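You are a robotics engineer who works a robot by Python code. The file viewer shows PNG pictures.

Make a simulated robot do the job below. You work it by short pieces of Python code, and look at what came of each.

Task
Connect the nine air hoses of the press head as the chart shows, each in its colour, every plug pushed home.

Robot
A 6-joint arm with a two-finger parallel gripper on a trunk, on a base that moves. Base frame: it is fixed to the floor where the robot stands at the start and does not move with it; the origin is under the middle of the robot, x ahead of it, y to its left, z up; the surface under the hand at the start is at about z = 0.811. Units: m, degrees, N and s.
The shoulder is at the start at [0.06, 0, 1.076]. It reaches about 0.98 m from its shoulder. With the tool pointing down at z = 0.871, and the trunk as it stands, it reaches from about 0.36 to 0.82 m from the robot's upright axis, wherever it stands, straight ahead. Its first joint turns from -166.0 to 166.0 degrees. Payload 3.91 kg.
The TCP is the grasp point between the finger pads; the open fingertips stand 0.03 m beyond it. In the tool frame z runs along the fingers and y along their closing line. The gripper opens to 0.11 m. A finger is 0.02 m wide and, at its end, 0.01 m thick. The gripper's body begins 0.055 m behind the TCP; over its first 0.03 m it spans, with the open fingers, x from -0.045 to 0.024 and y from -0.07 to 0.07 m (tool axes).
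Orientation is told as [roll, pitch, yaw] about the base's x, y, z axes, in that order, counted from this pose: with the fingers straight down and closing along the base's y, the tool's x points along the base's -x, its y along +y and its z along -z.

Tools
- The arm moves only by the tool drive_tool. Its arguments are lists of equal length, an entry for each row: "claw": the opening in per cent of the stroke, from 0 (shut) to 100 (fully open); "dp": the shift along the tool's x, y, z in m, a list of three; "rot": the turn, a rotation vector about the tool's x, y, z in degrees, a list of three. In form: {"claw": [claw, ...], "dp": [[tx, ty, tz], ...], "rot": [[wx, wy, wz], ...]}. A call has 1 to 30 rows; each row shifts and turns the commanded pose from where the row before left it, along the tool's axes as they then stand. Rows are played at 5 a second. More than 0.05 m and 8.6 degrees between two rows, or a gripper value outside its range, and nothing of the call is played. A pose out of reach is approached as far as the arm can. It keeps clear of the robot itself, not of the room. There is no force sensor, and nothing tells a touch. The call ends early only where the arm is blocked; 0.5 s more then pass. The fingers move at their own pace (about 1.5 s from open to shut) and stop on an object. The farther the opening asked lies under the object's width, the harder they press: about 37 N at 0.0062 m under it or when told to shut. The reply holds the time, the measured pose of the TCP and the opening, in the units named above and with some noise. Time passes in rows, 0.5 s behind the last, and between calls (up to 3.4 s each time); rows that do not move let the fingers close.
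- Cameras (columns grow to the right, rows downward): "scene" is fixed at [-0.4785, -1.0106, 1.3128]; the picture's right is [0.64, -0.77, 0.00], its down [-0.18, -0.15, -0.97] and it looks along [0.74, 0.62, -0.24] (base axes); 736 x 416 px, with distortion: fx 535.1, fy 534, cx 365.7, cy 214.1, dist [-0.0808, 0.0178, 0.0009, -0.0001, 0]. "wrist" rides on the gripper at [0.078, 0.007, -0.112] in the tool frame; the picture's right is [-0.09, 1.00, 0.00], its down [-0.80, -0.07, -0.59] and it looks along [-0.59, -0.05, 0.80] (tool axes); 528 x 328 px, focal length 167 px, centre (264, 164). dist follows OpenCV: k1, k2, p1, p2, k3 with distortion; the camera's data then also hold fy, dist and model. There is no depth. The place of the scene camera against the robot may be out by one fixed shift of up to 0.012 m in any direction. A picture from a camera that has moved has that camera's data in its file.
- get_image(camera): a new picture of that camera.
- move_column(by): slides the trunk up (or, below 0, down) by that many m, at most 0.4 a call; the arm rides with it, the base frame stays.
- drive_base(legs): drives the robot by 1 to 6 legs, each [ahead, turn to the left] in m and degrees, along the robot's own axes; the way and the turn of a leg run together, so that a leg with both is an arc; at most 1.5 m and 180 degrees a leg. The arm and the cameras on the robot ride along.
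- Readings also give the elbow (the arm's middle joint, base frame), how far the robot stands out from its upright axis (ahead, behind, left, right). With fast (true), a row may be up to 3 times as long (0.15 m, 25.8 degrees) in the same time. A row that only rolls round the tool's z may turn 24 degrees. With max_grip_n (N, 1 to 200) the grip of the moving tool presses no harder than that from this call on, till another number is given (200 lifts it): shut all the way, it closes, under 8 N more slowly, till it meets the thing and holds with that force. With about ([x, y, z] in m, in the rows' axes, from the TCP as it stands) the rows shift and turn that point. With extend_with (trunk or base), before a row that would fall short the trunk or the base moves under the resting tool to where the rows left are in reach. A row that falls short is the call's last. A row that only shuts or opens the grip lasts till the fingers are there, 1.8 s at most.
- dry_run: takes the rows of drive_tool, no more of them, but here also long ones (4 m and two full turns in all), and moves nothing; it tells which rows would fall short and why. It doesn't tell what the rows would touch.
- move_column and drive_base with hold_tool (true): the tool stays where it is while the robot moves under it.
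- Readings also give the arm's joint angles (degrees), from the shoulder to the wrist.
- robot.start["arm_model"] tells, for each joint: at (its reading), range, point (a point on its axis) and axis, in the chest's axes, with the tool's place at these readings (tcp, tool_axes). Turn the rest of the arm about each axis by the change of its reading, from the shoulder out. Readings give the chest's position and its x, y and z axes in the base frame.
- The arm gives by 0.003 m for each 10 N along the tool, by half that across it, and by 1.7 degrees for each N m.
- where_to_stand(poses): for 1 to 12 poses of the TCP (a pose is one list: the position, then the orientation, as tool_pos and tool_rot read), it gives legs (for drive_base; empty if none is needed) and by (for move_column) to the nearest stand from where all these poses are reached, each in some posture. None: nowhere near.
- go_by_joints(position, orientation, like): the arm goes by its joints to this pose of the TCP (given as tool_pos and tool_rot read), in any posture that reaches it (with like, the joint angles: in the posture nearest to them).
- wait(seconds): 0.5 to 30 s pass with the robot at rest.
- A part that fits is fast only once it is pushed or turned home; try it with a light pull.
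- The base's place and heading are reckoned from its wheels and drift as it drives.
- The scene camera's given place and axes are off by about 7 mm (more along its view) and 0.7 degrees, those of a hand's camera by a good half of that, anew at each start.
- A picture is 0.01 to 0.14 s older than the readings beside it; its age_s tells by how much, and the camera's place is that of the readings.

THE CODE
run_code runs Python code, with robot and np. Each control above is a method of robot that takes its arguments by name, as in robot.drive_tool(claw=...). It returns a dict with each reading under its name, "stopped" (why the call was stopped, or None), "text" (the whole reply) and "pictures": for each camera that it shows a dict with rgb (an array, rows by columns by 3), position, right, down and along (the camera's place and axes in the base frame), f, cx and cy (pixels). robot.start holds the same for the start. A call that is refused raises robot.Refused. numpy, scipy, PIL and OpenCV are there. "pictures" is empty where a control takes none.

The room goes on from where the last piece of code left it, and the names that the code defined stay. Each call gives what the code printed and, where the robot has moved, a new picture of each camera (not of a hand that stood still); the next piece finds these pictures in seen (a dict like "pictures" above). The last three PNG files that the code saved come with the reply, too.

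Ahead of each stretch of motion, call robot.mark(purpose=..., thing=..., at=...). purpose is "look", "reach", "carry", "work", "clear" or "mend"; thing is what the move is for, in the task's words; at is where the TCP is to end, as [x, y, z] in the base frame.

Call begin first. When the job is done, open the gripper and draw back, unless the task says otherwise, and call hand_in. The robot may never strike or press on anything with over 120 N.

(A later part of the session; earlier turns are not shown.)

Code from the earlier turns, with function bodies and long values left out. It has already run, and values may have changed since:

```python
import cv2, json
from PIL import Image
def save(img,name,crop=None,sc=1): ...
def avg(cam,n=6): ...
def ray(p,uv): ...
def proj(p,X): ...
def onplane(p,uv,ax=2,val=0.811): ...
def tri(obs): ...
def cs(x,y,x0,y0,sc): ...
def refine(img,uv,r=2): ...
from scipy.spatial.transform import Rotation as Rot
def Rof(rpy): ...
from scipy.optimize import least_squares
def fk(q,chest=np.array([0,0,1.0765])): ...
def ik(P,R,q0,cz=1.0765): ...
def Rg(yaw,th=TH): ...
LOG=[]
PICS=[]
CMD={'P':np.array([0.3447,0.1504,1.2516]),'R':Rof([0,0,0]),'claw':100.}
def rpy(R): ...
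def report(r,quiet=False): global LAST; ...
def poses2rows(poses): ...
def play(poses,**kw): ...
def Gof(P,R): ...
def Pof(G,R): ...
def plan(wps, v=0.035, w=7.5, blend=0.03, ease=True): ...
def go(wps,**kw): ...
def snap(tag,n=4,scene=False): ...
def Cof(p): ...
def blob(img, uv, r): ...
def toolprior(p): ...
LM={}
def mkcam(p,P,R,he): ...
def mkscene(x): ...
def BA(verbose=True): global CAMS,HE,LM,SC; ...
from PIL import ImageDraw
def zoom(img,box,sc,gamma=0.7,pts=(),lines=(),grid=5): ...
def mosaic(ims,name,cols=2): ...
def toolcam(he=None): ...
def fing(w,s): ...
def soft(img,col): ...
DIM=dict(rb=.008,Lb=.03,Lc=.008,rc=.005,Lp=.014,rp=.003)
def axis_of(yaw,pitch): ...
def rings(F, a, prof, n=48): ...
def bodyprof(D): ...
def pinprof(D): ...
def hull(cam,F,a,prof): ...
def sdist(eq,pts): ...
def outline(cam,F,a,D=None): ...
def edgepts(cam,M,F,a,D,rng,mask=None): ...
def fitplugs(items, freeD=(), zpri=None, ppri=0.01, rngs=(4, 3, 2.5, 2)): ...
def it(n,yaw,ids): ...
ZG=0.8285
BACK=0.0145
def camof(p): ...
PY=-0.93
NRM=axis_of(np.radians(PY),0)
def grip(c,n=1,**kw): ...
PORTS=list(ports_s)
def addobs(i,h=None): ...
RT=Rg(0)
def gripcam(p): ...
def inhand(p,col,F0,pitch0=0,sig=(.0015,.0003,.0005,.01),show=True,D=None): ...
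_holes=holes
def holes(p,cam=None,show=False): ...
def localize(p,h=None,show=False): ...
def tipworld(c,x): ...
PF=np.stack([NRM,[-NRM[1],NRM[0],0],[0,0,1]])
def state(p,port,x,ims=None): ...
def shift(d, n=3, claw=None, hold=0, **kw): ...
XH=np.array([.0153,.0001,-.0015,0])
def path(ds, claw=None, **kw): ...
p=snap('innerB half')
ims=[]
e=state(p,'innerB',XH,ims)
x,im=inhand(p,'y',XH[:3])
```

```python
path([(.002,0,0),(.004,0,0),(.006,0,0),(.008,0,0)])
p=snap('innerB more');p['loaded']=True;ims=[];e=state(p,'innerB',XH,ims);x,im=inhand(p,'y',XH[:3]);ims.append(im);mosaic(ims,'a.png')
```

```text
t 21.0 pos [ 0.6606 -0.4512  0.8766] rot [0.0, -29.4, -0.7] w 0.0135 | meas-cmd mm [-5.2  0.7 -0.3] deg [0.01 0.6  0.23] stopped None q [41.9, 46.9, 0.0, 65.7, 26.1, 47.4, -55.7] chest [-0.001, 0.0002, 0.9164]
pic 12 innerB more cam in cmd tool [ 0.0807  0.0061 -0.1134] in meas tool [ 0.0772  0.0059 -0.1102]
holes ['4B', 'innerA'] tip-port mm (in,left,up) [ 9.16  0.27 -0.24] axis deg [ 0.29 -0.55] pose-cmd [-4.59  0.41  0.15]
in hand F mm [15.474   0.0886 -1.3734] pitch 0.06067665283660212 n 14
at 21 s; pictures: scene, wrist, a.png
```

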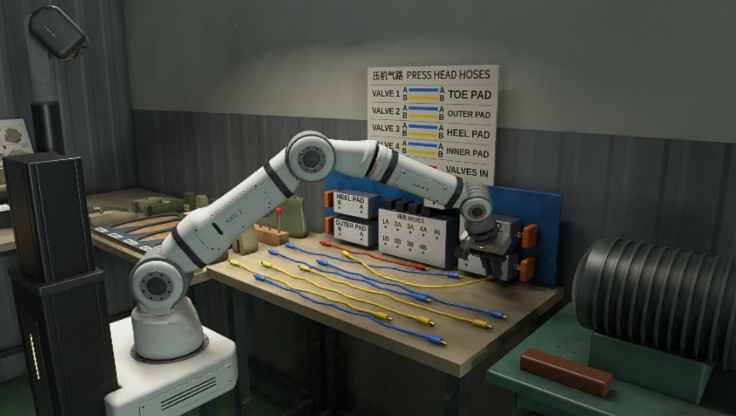

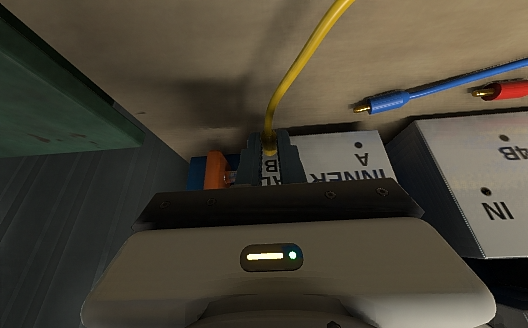

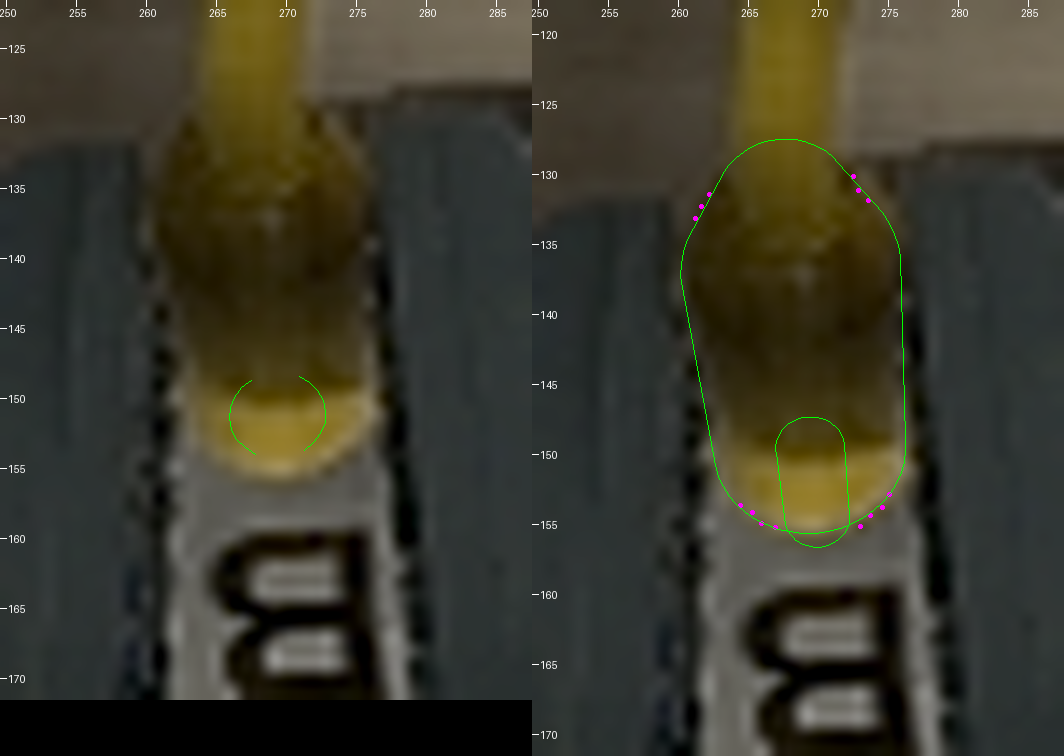

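```python
path([(.002,0,0),(.004,0,0),(.006,0,0)])
p=snap('innerB more2');p['loaded']=True;ims=[];e=state(p,'innerB',XH,ims);x,im=inhand(p,'y',XH[:3]);ims.append(im);mosaic(ims,'a.png')
```

```text
t 21.9 pos [ 0.6659 -0.451   0.877 ] rot [0.0, -29.4, -0.6] w 0.0135 | meas-cmd mm [-5.9  1.   0.1] deg [0.01 0.6  0.33] stopped None q [41.7, 47.6, 0.0, 64.4, 25.5, 48.0, -54.9] chest [-0.0011, 0.0002, 0.9164]
pic 13 innerB more2 cam in cmd tool [ 0.0817  0.0058 -0.1151] in meas tool [ 0.0778  0.0056 -0.1112]
holes ['4B', 'innerA'] tip-port mm (in,left,up) [13.4   0.24 -0.1 ] axis deg [ 0.28 -0.66] pose-cmd [-6.35  0.41  0.35]
in hand F mm [15.5118 -0.0524 -1.3534] pitch 0.06365006376000895 n 14
at 22 s; pictures: scene, wrist, a.png
```

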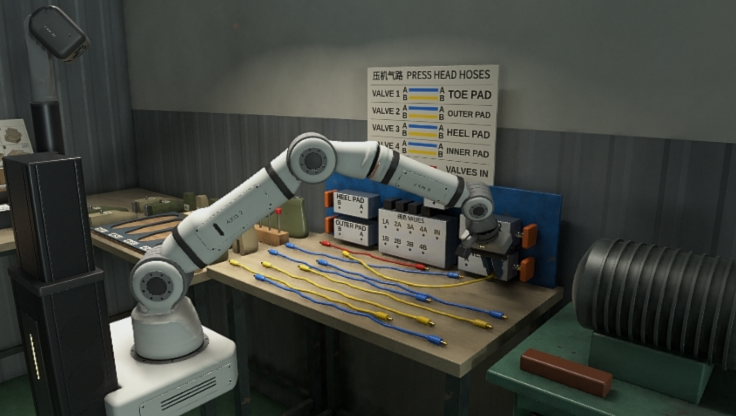

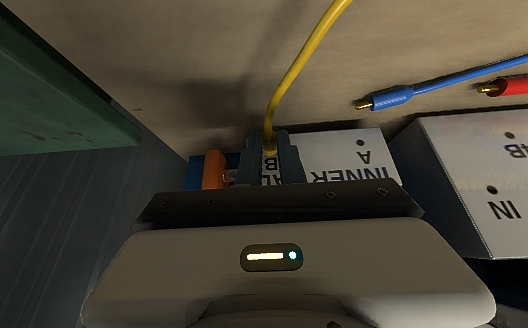

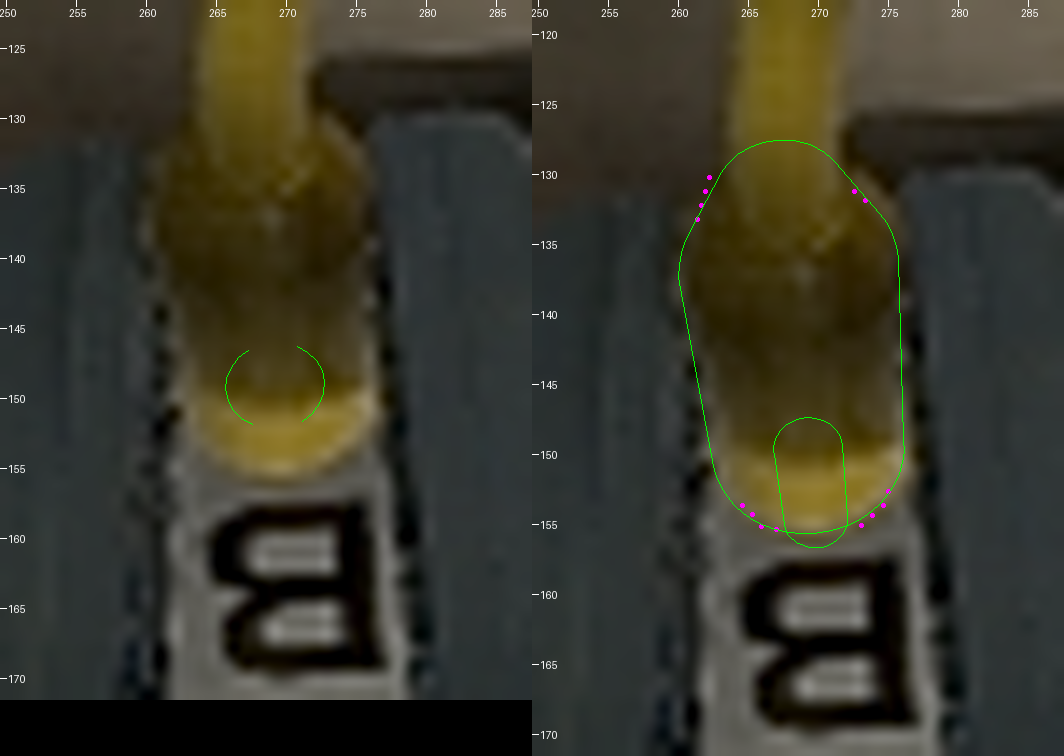

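```python
path([(.0013,0,0),(.0025,0,0)])
p=snap('innerB more3');p['loaded']=True;ims=[];e=state(p,'innerB',XH,ims);x,im=inhand(p,'y',XH[:3]);ims.append(im);mosaic(ims,'a.png')
print(holes(PICS[-2]),holes(PICS[-1]))
```

```text
t 22.4 pos [ 0.666  -0.451   0.8771] rot [0.0, -29.1, -0.7] w 0.0135 | meas-cmd mm [-8.3  1.1  0.2] deg [0.01 0.9  0.23] stopped None q [41.6, 47.7, 0.0, 64.0, 25.1, 48.4, -54.5] chest [-0.0014, 0.0002, 0.9164]
pic 14 innerB more3 cam in cmd tool [ 0.0819  0.0061 -0.1166] in meas tool [ 0.0766  0.0056 -0.1111]
holes ['4B', 'innerA'] tip-port mm (in,left,up) [13.82  0.4  -0.22] axis deg [ 0.34 -0.92] pose-cmd [-8.42  0.57  0.35]
in hand F mm [15.4559 -0.0837 -1.3409] pitch 0.0723879735447264 n 15
{'4B': array([509.1895, 134.996 ]), 'innerA': array([359.8288, 142.3594])} {'4B': array([509.2748, 134.8615]), 'innerA': array([359.8442, 142.2839])}
at 22 s; pictures: scene, wrist, a.png
```

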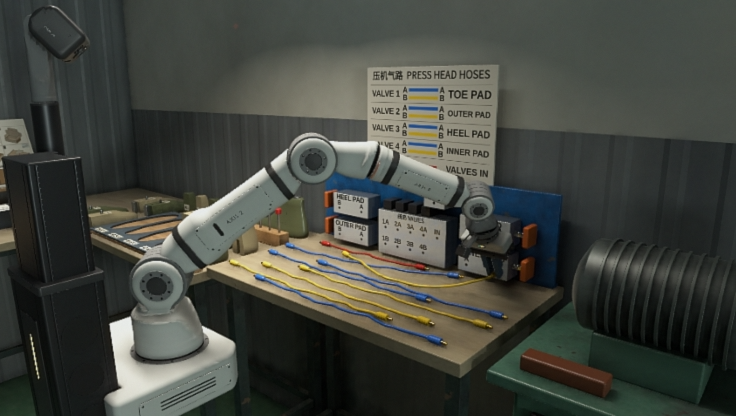

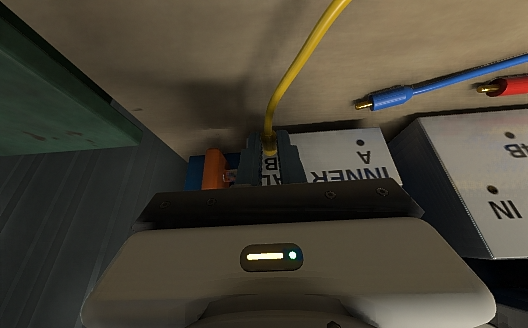

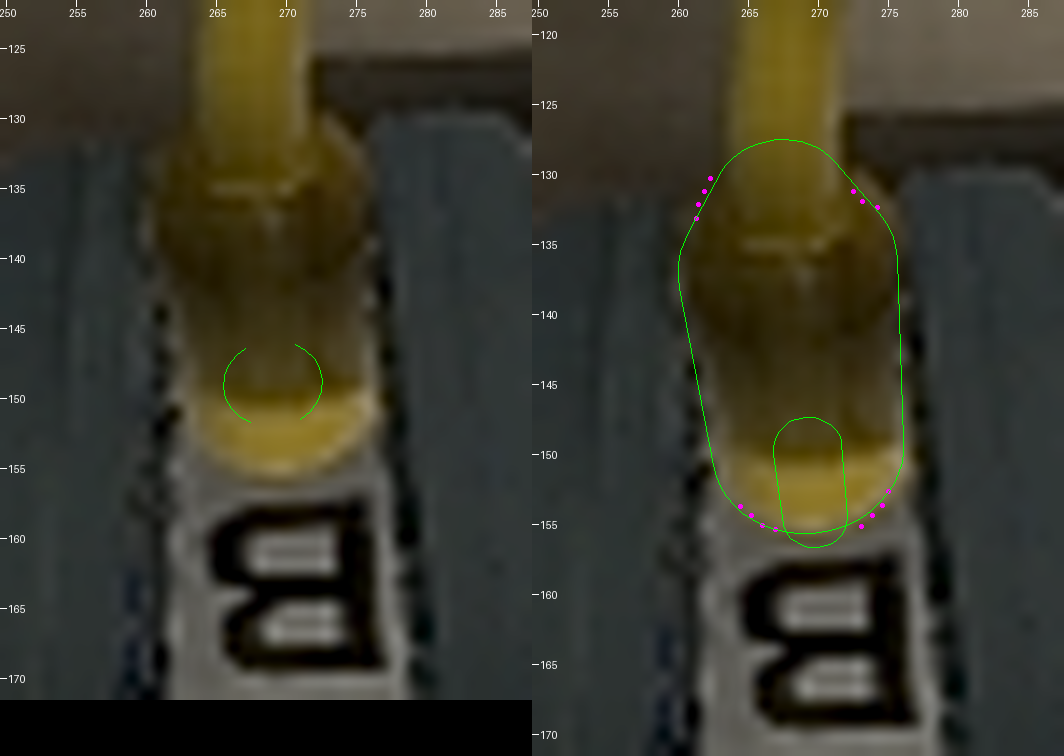

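```python
robot.mark(purpose='work',thing='yellow hose plug in INNER PAD B, light pull',at=list(CMD['P']-NRM*.0105))
path([(-.004,0,0),(-.008,0,0),(-.0105,0,0)])
p=snap('innerB pull');p['loaded']=True;ims=[];e=state(p,'innerB',XH,ims);x,im=inhand(p,'y',XH[:3]);ims.append(im);mosaic(ims,'a.png')
print(holes(PICS[-2]),holes(PICS[-1]))
S=avg('scene',6);save(S['rgb'],'b.png',(280,200,540,320),6)
```

```text
t 23.3 pos [ 0.6651 -0.4517  0.8764] rot [-0.2, -30.3, -0.6] w 0.0135 | meas-cmd mm [ 1.3  0.2 -0.5] deg [-0.18 -0.3   0.23] stopped None q [41.9, 46.8, 0.0, 66.0, 26.9, 46.5, -56.3] chest [0.0009, 0.0004, 0.9166]
pic 15 innerB pull cam in cmd tool [ 0.0753  0.0067 -0.1097] in meas tool [ 0.0756  0.0068 -0.1112]
holes ['4B', 'innerA'] tip-port mm (in,left,up) [13.65  0.35 -0.01] axis deg [0.26 0.3 ] pose-cmd [ 1.87  0.4  -0.04]
in hand F mm [15.5835  0.0531 -1.3658] pitch 0.043764856614440725 n 14
{'4B': array([509.2748, 134.8615]), 'innerA': array([359.8442, 142.2839])} {'4B': array([510.153 , 135.8725]), 'innerA': array([359.9362, 142.7084])}
at 23 s; pictures: scene, wrist, a.png, b.png
```

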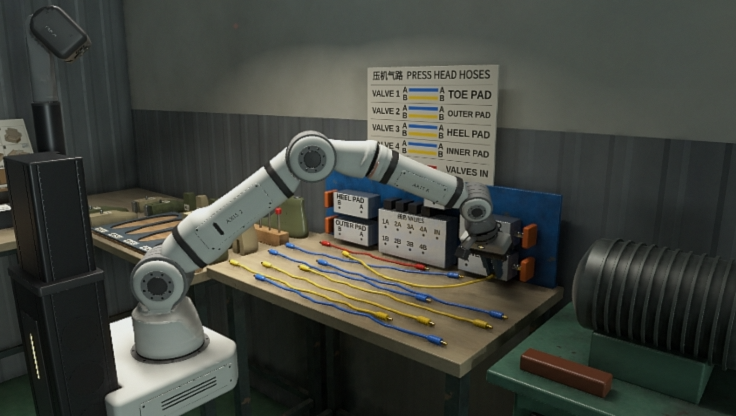

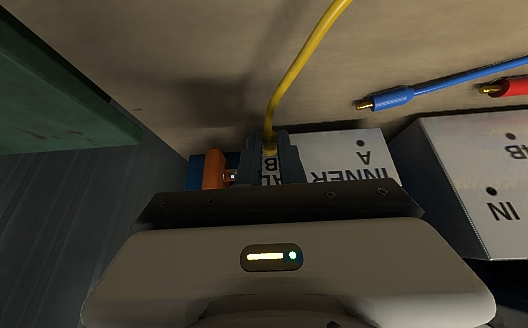

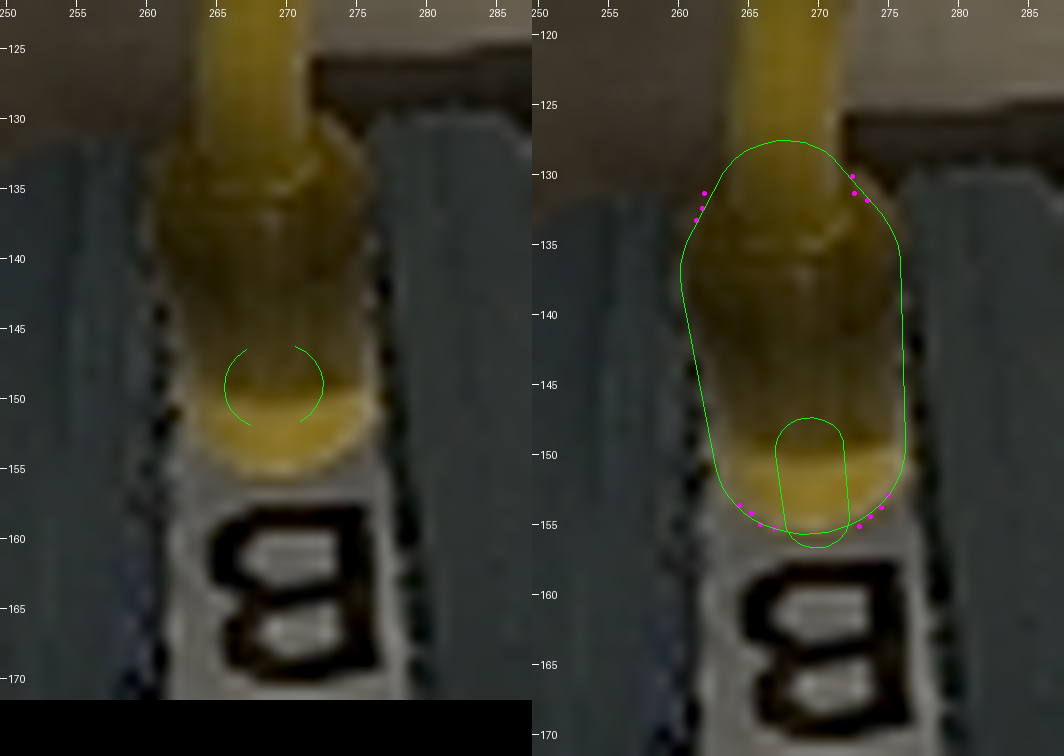

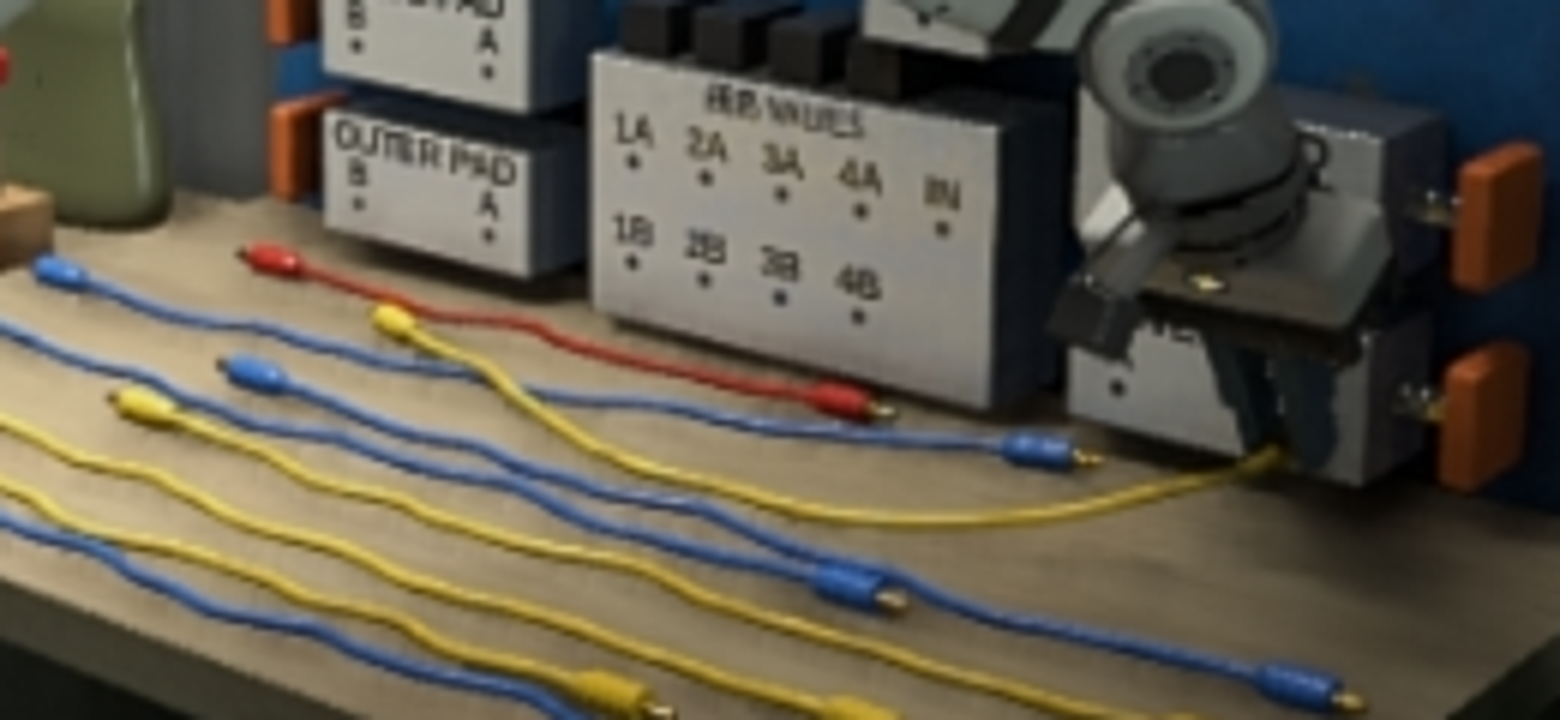

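```python
def scam(S=None):
    c=dict(SC); c['rgb']=(S or avg('scene',6))['rgb']; return c
def top(cam,box=(0.28,0.72,-0.60,0.26),z=.826,ppm=1700,pts=(),gamma=.8,grid=.05):
    # view from above: +x up, +y to the left
    x0,x1,y0,y1=box;xs=np.arange(x1,x0,-1/ppm);ys=np.arange(y1,y0,-1/ppm);X,Y=np.meshgrid(xs,ys,indexing='ij')
    W=np.stack([X.ravel(),Y.ravel(),np.full(X.size,z)],1);u=proj(cam,W);u[(W-cam['position'])@cam['along']<.01]=-10
    u=u.reshape(*X.shape,2).astype(np.float32);im=cv2.remap(cam['rgb'],u[...,0],u[...,1],cv2.INTER_CUBIC)
    im=Image.fromarray(np.clip((im/255.)**gamma*255,0,255).astype(np.uint8));d=ImageDraw.Draw(im,'RGBA')
    for x in np.arange(np.ceil(x0/grid)*grid,x1,grid): d.line([0,(x1-x)*ppm,im.width,(x1-x)*ppm],fill=(255,255,255,60));d.text((2,(x1-x)*ppm),'%.2f'%x,fill='white')
    for y in np.arange(np.ceil(y0/grid)*grid,y1,grid): d.line([(y1-y)*ppm,0,(y1-y)*ppm,im.height],fill=(255,255,255,60));d.text(((y1-y)*ppm,2),'%.2f'%y,fill='white')
    for q in pts: a,b=(y1-q[1])*ppm,(x1-q[0])*ppm;d.ellipse([a-3,b-3,a+3,b+3],fill=(255,0,255))
    return im
top(scam(S)).save('a.png')
print(onplane(SC,cs(392,320,280,200,6),2,.828),onplane(SC,cs(440,350,280,200,6),2,.828))
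```

```text
[ 0.6246 -0.0056  0.828 ] [ 0.6048 -0.0539  0.828 ]
at 23 s; pictures: a.png
```

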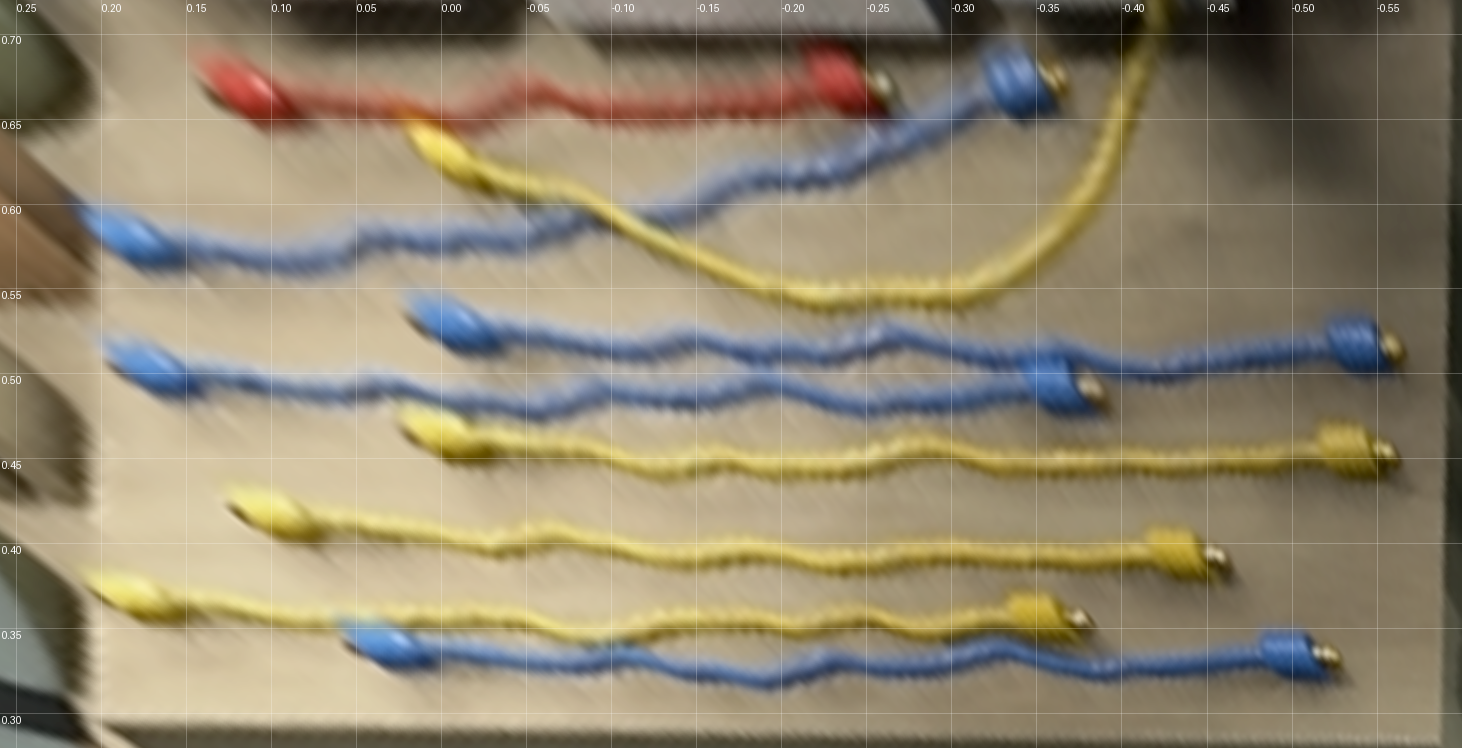

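```python
DONE={'innerB':'y'}
def release(c=26):
    G0=Gof(CMD['P'],CMD['R'])
    robot.mark(purpose='clear',thing='seated plug',at=list(CMD['P']+[-.015,0,.025]))
    return grip(c)
release()
G0=Gof(CMD['P'],CMD['R'])
Gp=np.array([0.617,-0.012,0.868])
robot.mark(purpose='reach',thing='yellow hose, left plug',at=list(Pof([.626,-.003,ZG],Rg(68))))
go([(G0+[-.025,0,.035],(0,-30,PY),26),((0.615,-0.33,0.905),(0,-30,15),26),((0.605,-0.08,0.895),(0,-30,60),24),(Gp,(0,-30,68),24)],v=.04,blend=.04)
p=snap('over y4L');c=localize(p,show=True)
top(c,(0.55,0.70,-0.10,0.08),ppm=5000,grid=.01).save('a.png')
save(p['rgb'],'b.png',(130,0,528,200),4)
```

```text
t 23.8 pos [ 0.6637 -0.4514  0.876 ] rot [0.1, -30.0, -0.8] w 0.0284 | meas-cmd mm [-0.1  0.5 -0.9] deg [ 0.09 -0.    0.18] stopped None q [42.0, 46.9, 0.0, 65.8, 26.8, 47.1, -56.2] chest [0.0005, 0.0003, 0.9166]
t 27.4 pos [ 0.6125 -0.0231  0.8916] rot [0.1, -29.8, 67.8] w 0.0272 | meas-cmd mm [0.4 1.  1.1] deg [-0.15  0.16 -0.15] stopped None q [13.0, 25.9, 0.0, 101.0, 37.2, 54.3, -103.3] chest [0.0004, 0.0003, 0.9166]
pic 16 over y4L cam in cmd tool [ 0.0776  0.006  -0.1111] in meas tool [ 0.0794  0.0057 -0.1104]
outerA [0.25 0.19] r ratio 0.96 0.76
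1A [2.31 0.02] r ratio 0.99 0.7
1B [1.85 0.78] r ratio 0.97 0.88
2B [3.56 1.81] r ratio 0.99 0.67
at 27 s; pictures: scene, wrist, a.png, b.png
```

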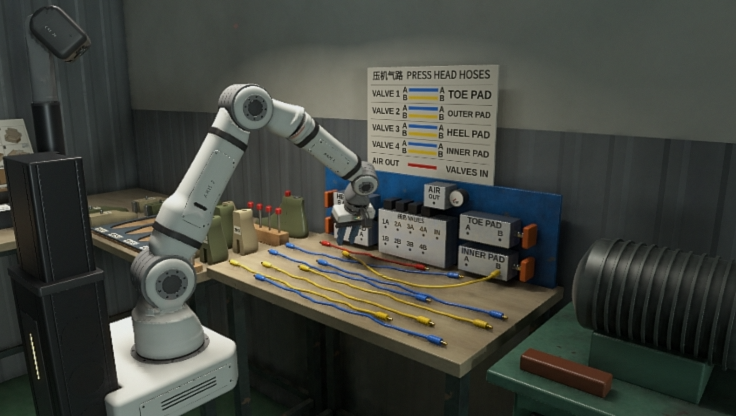

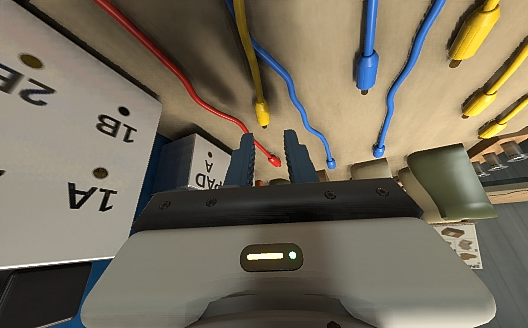

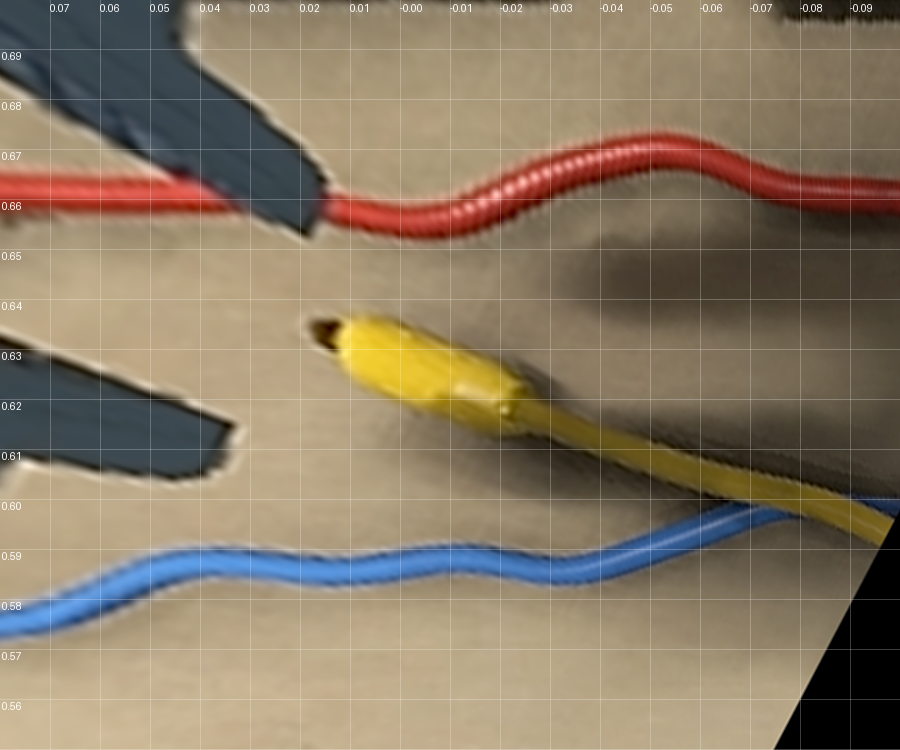

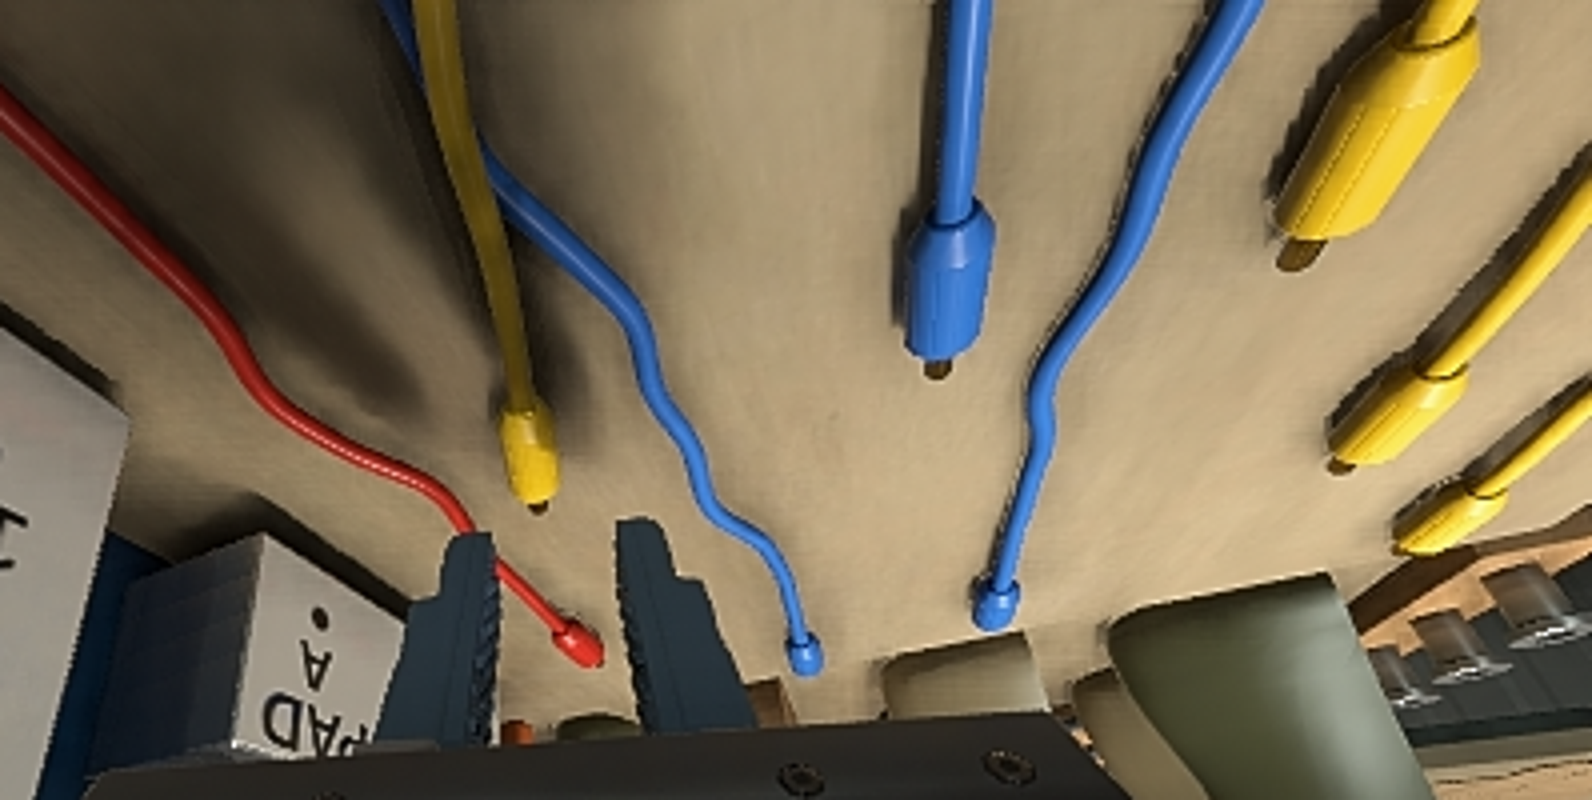

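```python
addobs(16); BA(False); TC=toolcam()
for k in PORTS: print(k,LM[k],end='; ')
ZP=0.8268
def findplug(cams,col,Fxy,yaw,zs=.0006,ppri=.02,name='a.png',z=None):
    z=z or ZP
    D,ps,E=fitplugs([(col,np.array([Fxy[0],Fxy[1],z]),np.radians(yaw),cams)],zpri=(z,zs),ppri=ppri)
    F,a=ps[0];yaw=np.degrees(np.arctan2(a[1],a[0]));print('F',F,'yaw',round(yaw,1),'pitch',round(np.degrees(np.arcsin(a[2])),1))
    ims=[]
    for cam,e in zip(cams,E[0]):
        c=proj(cam,F-a*.012)[0];ims.append(zoom(cam['rgb'],(c[0]-25,c[1]-25,c[0]+25,c[1]+25),11,pts=e,lines=outline(cam,F,a),grid=10))
    mosaic(ims,name,max(1,len(ims)))
    return F,yaw
F,yaw=findplug([CAMS[16]],'y',(.629,.004),70)
# check of the table height on a plug seen from two far apart places
findplug([CAMS[16],CAMS[2]],'b',(.526,.003),90,zs=.01,name='b.png')
```

```text
outerA [0.25 0.19] r ratio 0.96 0.76
1A [2.31 0.02] r ratio 0.99 0.7
1B [1.85 0.78] r ratio 0.97 0.88
2B [3.56 1.81] r ratio 0.99 0.67
cost 15.323992306509531 337 he mm [-0.7686 -3.4003 -0.1009] +- [0.3278 0.3653 0.4457] deg [ 0.0452 -0.2727 -0.0008] +- [0.1288 0.0771 0.0694] intr [-0.0001 -0.1992  0.0172] scene [ 0.006   0.0077 -0.008 ] [0.026  0.0673 0.1087]
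heelB [0.702  0.0879 0.9372]; heelA [ 0.7007 -0.0018  0.937 ]; outerB [0.7022 0.0878 0.8531]; outerA [ 0.7008 -0.0019  0.853 ]; 1A [ 0.6996 -0.0937  0.9069]; 2A [ 0.6986 -0.1375  0.907 ]; 3A [ 0.6979 -0.1817  0.907 ]; 4A [ 0.6974 -0.2257  0.907 ]; IN [ 0.6968 -0.2698  0.9069]; 1B [ 0.6993 -0.0937  0.857 ]; 2B [ 0.6985 -0.1376  0.857 ]; 3B [ 0.6982 -0.1819  0.8569]; 4B [ 0.6973 -0.2258  0.857 ]; air [ 0.6969 -0.2566  1.0009]; toeA [ 0.695  -0.3617  0.9371]; toeB [ 0.6935 -0.452   0.9371]; innerA [ 0.6951 -0.3618  0.8529]; innerB [ 0.6935 -0.452   0.853 ]; rms 0.3871428446832022 n 63
F [ 0.627  -0.0007  0.8297] yaw 68.0 pitch 0.1
rms 0.25847273917197716 n 135
F [0.5262 0.0027 0.8268] yaw 89.7 pitch -2.3
at 27 s; pictures: a.png, b.png
```

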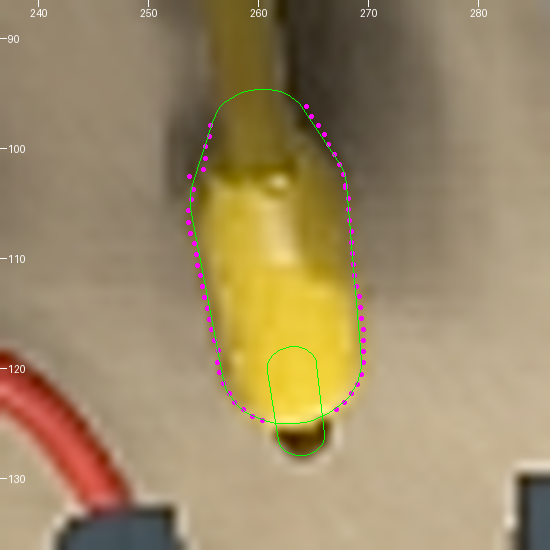

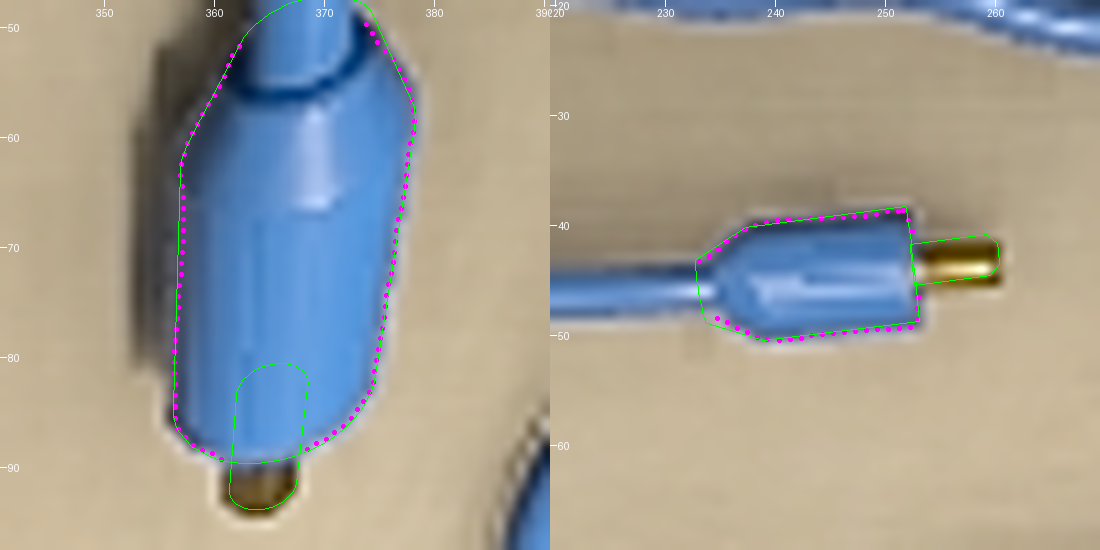

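```python
BIAS={'y':.4,'b':-.15,'r':.2}
def findplug(cams,col,Fxy,yaw,zs=.0005,ppri=.02,name='a.png',z=None,rngs=(5,3,2.5,2),D=None,quiet=False):
    D=D or DIM; z=z or ZP; x=np.array([Fxy[0],Fxy[1],z,np.radians(yaw),0,BIAS[col]]);Ms=[soft(c['rgb'],col) for c in cams]
    for rng in rngs:
        E=[edgepts(c,M,x[:3],axis_of(x[3],x[4]),D,rng) for c,M in zip(cams,Ms)]
        def f(x):
            r=[(sdist(hull(c,x[:3],axis_of(x[3],x[4]),bodyprof(D))[1],e)-x[5])/.7 for c,e in zip(cams,E) if len(e)]
            return np.concatenate(r+[[(x[2]-z)/zs,x[4]/ppri,(x[5]-BIAS[col])/.25]])
        s=least_squares(f,x,loss='soft_l1',x_scale=[.001,.001,.001,.03,.03,.3]);x=s.x
    F,a=x[:3],axis_of(x[3],x[4]);print('F',F,'yaw',round(np.degrees(x[3]),1),'pitch',round(np.degrees(x[4]),1),'bias',round(x[5],2),'n',[len(e) for e in E],'rms',round(.7*np.sqrt(np.mean(s.fun**2)),2))
    ims=[]
    for cam,e in zip(cams,E):
        c=proj(cam,F-a*.012)[0];ims.append(zoom(cam['rgb'],(c[0]-25,c[1]-25,c[0]+25,c[1]+25),11,pts=e,lines=outline(cam,F,a,D),grid=10))
    if name: mosaic(ims,name,max(1,len(ims)))
    return F,np.degrees(x[3])
F,yaw=findplug([CAMS[16]],'y',(.629,.004),68)
def gpos(F,yaw,dz=0.0017):
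    G=F-axis_of(np.radians(yaw),0)*BACK; G[2]=ZP+dz; return G
G=gpos(F,yaw);print(G)
go([(G+[0,0,.015],(0,-30,yaw),23),(G,(0,-30,yaw),23)],v=.015,w=5,blend=.006)
p=snap('at y4L');c=localize(p,show=True)
F,yaw=findplug([CAMS[16],c],'y',F[:2],yaw,zs=.002)
print('F in grip frame',RT@c['R'].T@(F-Gof(c['P'],c['R'])), 'G real',Gof(c['P'],c['R']))
```

```text
F [0.6284 0.0023 0.8268] yaw 68.0 pitch -0.2 bias 0.29 n [60] rms 0.2
[ 0.623  -0.0112  0.8285]
t 28.7 pos [ 0.618  -0.0239  0.8502] rot [0.0, -29.9, 68.3] w 0.0249 | meas-cmd mm [-0.2 -0.6 -0.8] deg [-0.09  0.04  0.25] stopped None q [12.8, 29.7, 0.0, 101.7, 39.3, 50.9, -107.1] chest [0.0005, 0.0002, 0.9166]
pic 17 at y4L cam in cmd tool [ 0.0781  0.0063 -0.1129] in meas tool [ 0.0773  0.007  -0.1131]
outerA [ 0.16 -0.08] r ratio 0.96 0.61
1B [ 0.4  -0.12] r ratio 0.99 0.74
F [0.628  0.0015 0.8273] yaw 68.3 pitch -2.8 bias 0.24 n [58, 53] rms 0.33
F in grip frame [ 0.0143  0.0001 -0.0012] G real [ 0.6228 -0.0118  0.8285]
at 29 s; pictures: scene, wrist, a.png
```

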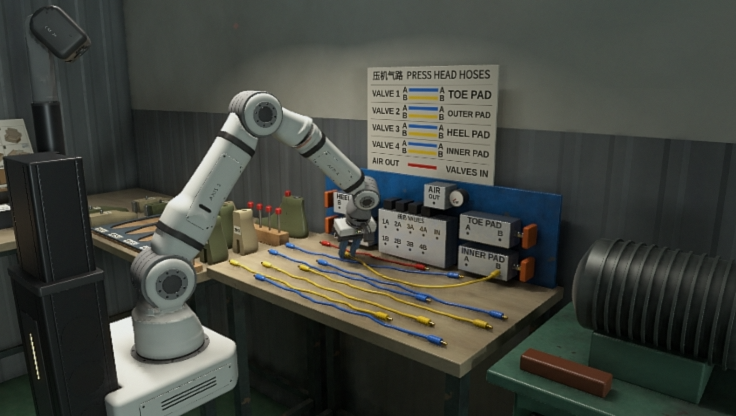

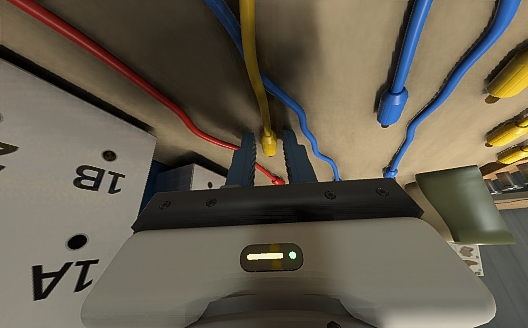

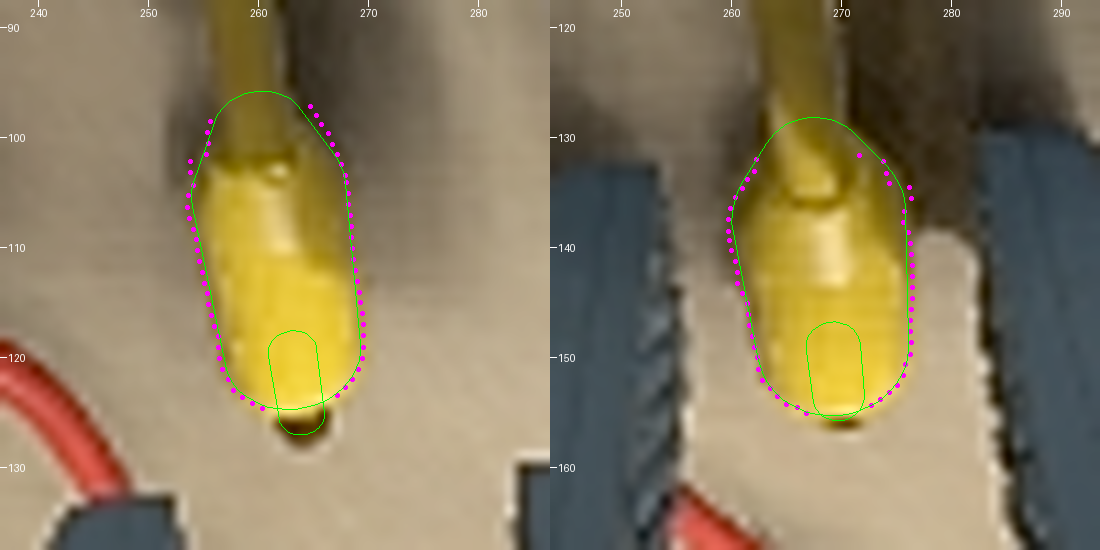

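```python
def standoff(port,XH,gap=.015): return LM[port]-PF.T@(XH[:3]+[DIM['Lp']+gap,0,0])
def look(port,col,XH,loaded=False,tag=''):
    p=snap(port+' '+tag);p['loaded']=loaded;ims=[];x,im=inhand(p,col,XH[:3]);e=state(p,port,XH,ims);ims.append(im);mosaic(ims,'a.png');return e,x
grip(0)
XH=np.array([.0148,0,-.0014,0])
Gs=standoff('4B',XH);G0=Gof(CMD['P'],CMD['R'])
robot.mark(purpose='carry',thing='yellow hose, left plug, to valve 4B',at=list(Pof(LM['4B']-NRM*BACK,Rg(PY))))
go([(G0+[-.003,-.008,.04],(0,-30,64),0),((0.615,-0.14,.895),(0,-30,25),0),(Gs-NRM*.025+[0,0,.004],(0,-30,PY),0),(Gs,(0,-30,PY),0)],v=.03,w=7.5,blend=.03)
e,x=look('4B','y',XH)
```

```text
t 29.9 pos [ 0.6181 -0.0238  0.8502] rot [-0.1, -29.9, 68.3] w 0.0132 | meas-cmd mm [-0.1 -0.5 -0.8] deg [-0.13 -0.04  0.2 ] stopped None q [12.8, 29.7, 0.0, 101.7, 39.3, 50.8, -107.1] chest [0.0004, 0.0003, 0.9166]
t 32.9 pos [ 0.6426 -0.2257  0.8798] rot [0.2, -30.2, -0.9] w 0.0132 | meas-cmd mm [ 1.1 -0.8 -1.1] deg [ 0.17 -0.2   0.13] stopped None q [25.1, 26.8, 0.0, 101.4, 27.6, 26.6, -46.2] chest [0.0005, 0.0003, 0.9166]
pic 18 4B  cam in cmd tool [ 0.0783  0.0059 -0.1093] in meas tool [ 0.0783  0.007  -0.111 ]
in hand F mm [15.4213  0.0416 -1.3183] pitch -0.050365691147288415 n 13
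holes ['outerA', '1B', '2B', '3B', '4B', 'innerA'] tip-port mm (in,left,up) [-15.48   0.15  -1.12] axis deg [0.05 0.16] pose-cmd [-0.48  0.13 -1.2 ]
at 33 s; pictures: scene, wrist, a.png
```

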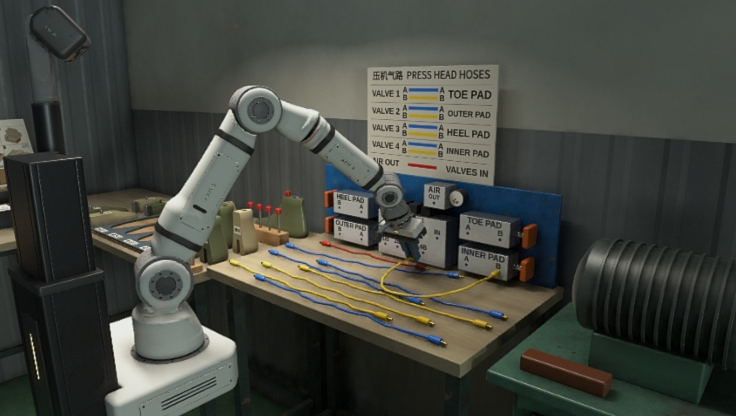

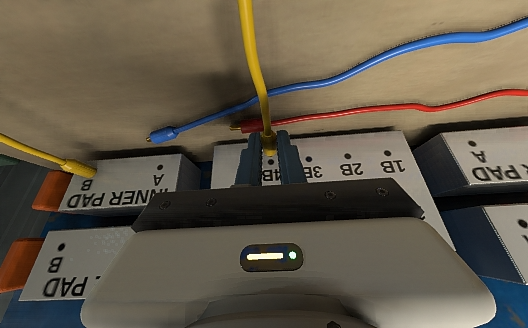

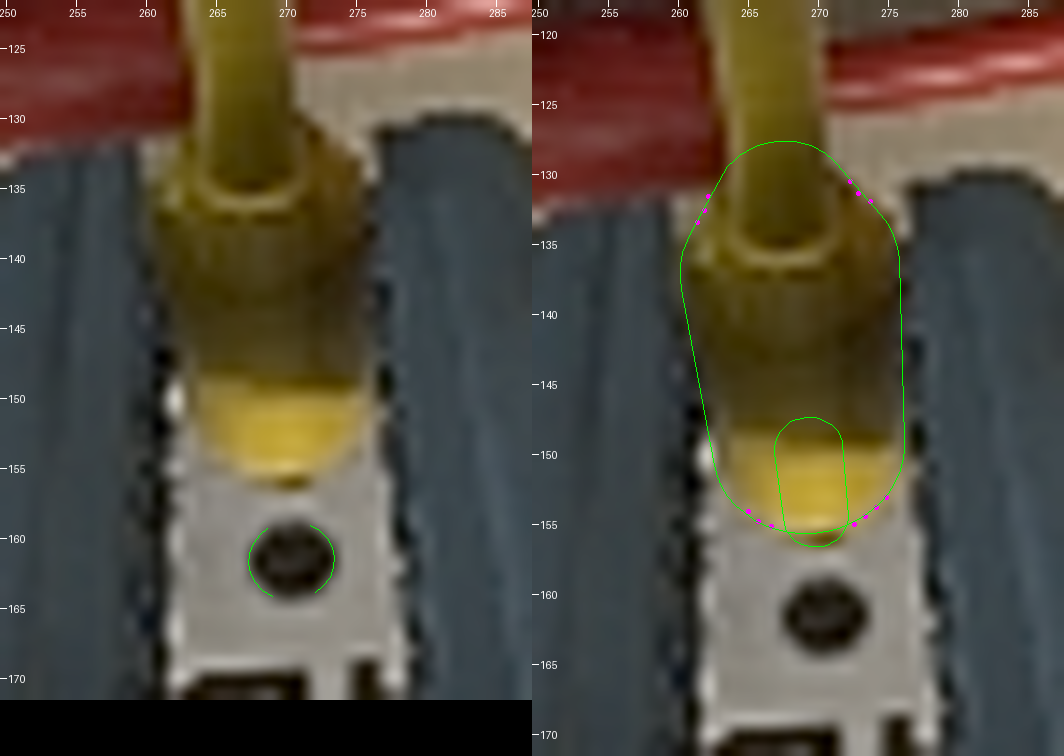

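```python
addobs(18,holes(PICS[18]))
robot.mark(purpose='work',thing='yellow hose plug, push into valve 4B',at=list(Pof(LM['4B']-NRM*BACK,Rg(PY))))
shift([.013,-.0001,.0003],3)
e,x=look('4B','y',XH)
```

```text
t 34.0 pos [ 0.6528 -0.2249  0.8813] rot [0.2, -30.2, -0.8] w 0.0132 | meas-cmd mm [-1.7  0.3  0.1] deg [ 0.17 -0.2   0.23] stopped None q [24.6, 28.2, 0.0, 99.0, 26.3, 27.4, -44.4] chest [0.0004, 0.0004, 0.9166]
pic 19 4B  cam in cmd tool [ 0.0791  0.0047 -0.1115] in meas tool [ 0.0772  0.0051 -0.1108]
in hand F mm [15.4839 -0.1012 -1.2247] pitch -0.01445801585200934 n 15
holes ['outerA', '1B', '2B', '3B', 'innerA'] tip-port mm (in,left,up) [-2.9   0.2   0.16] axis deg [0.12 0.15] pose-cmd [-0.9   0.25 -0.21]
at 34 s; pictures: scene, wrist, a.png
```

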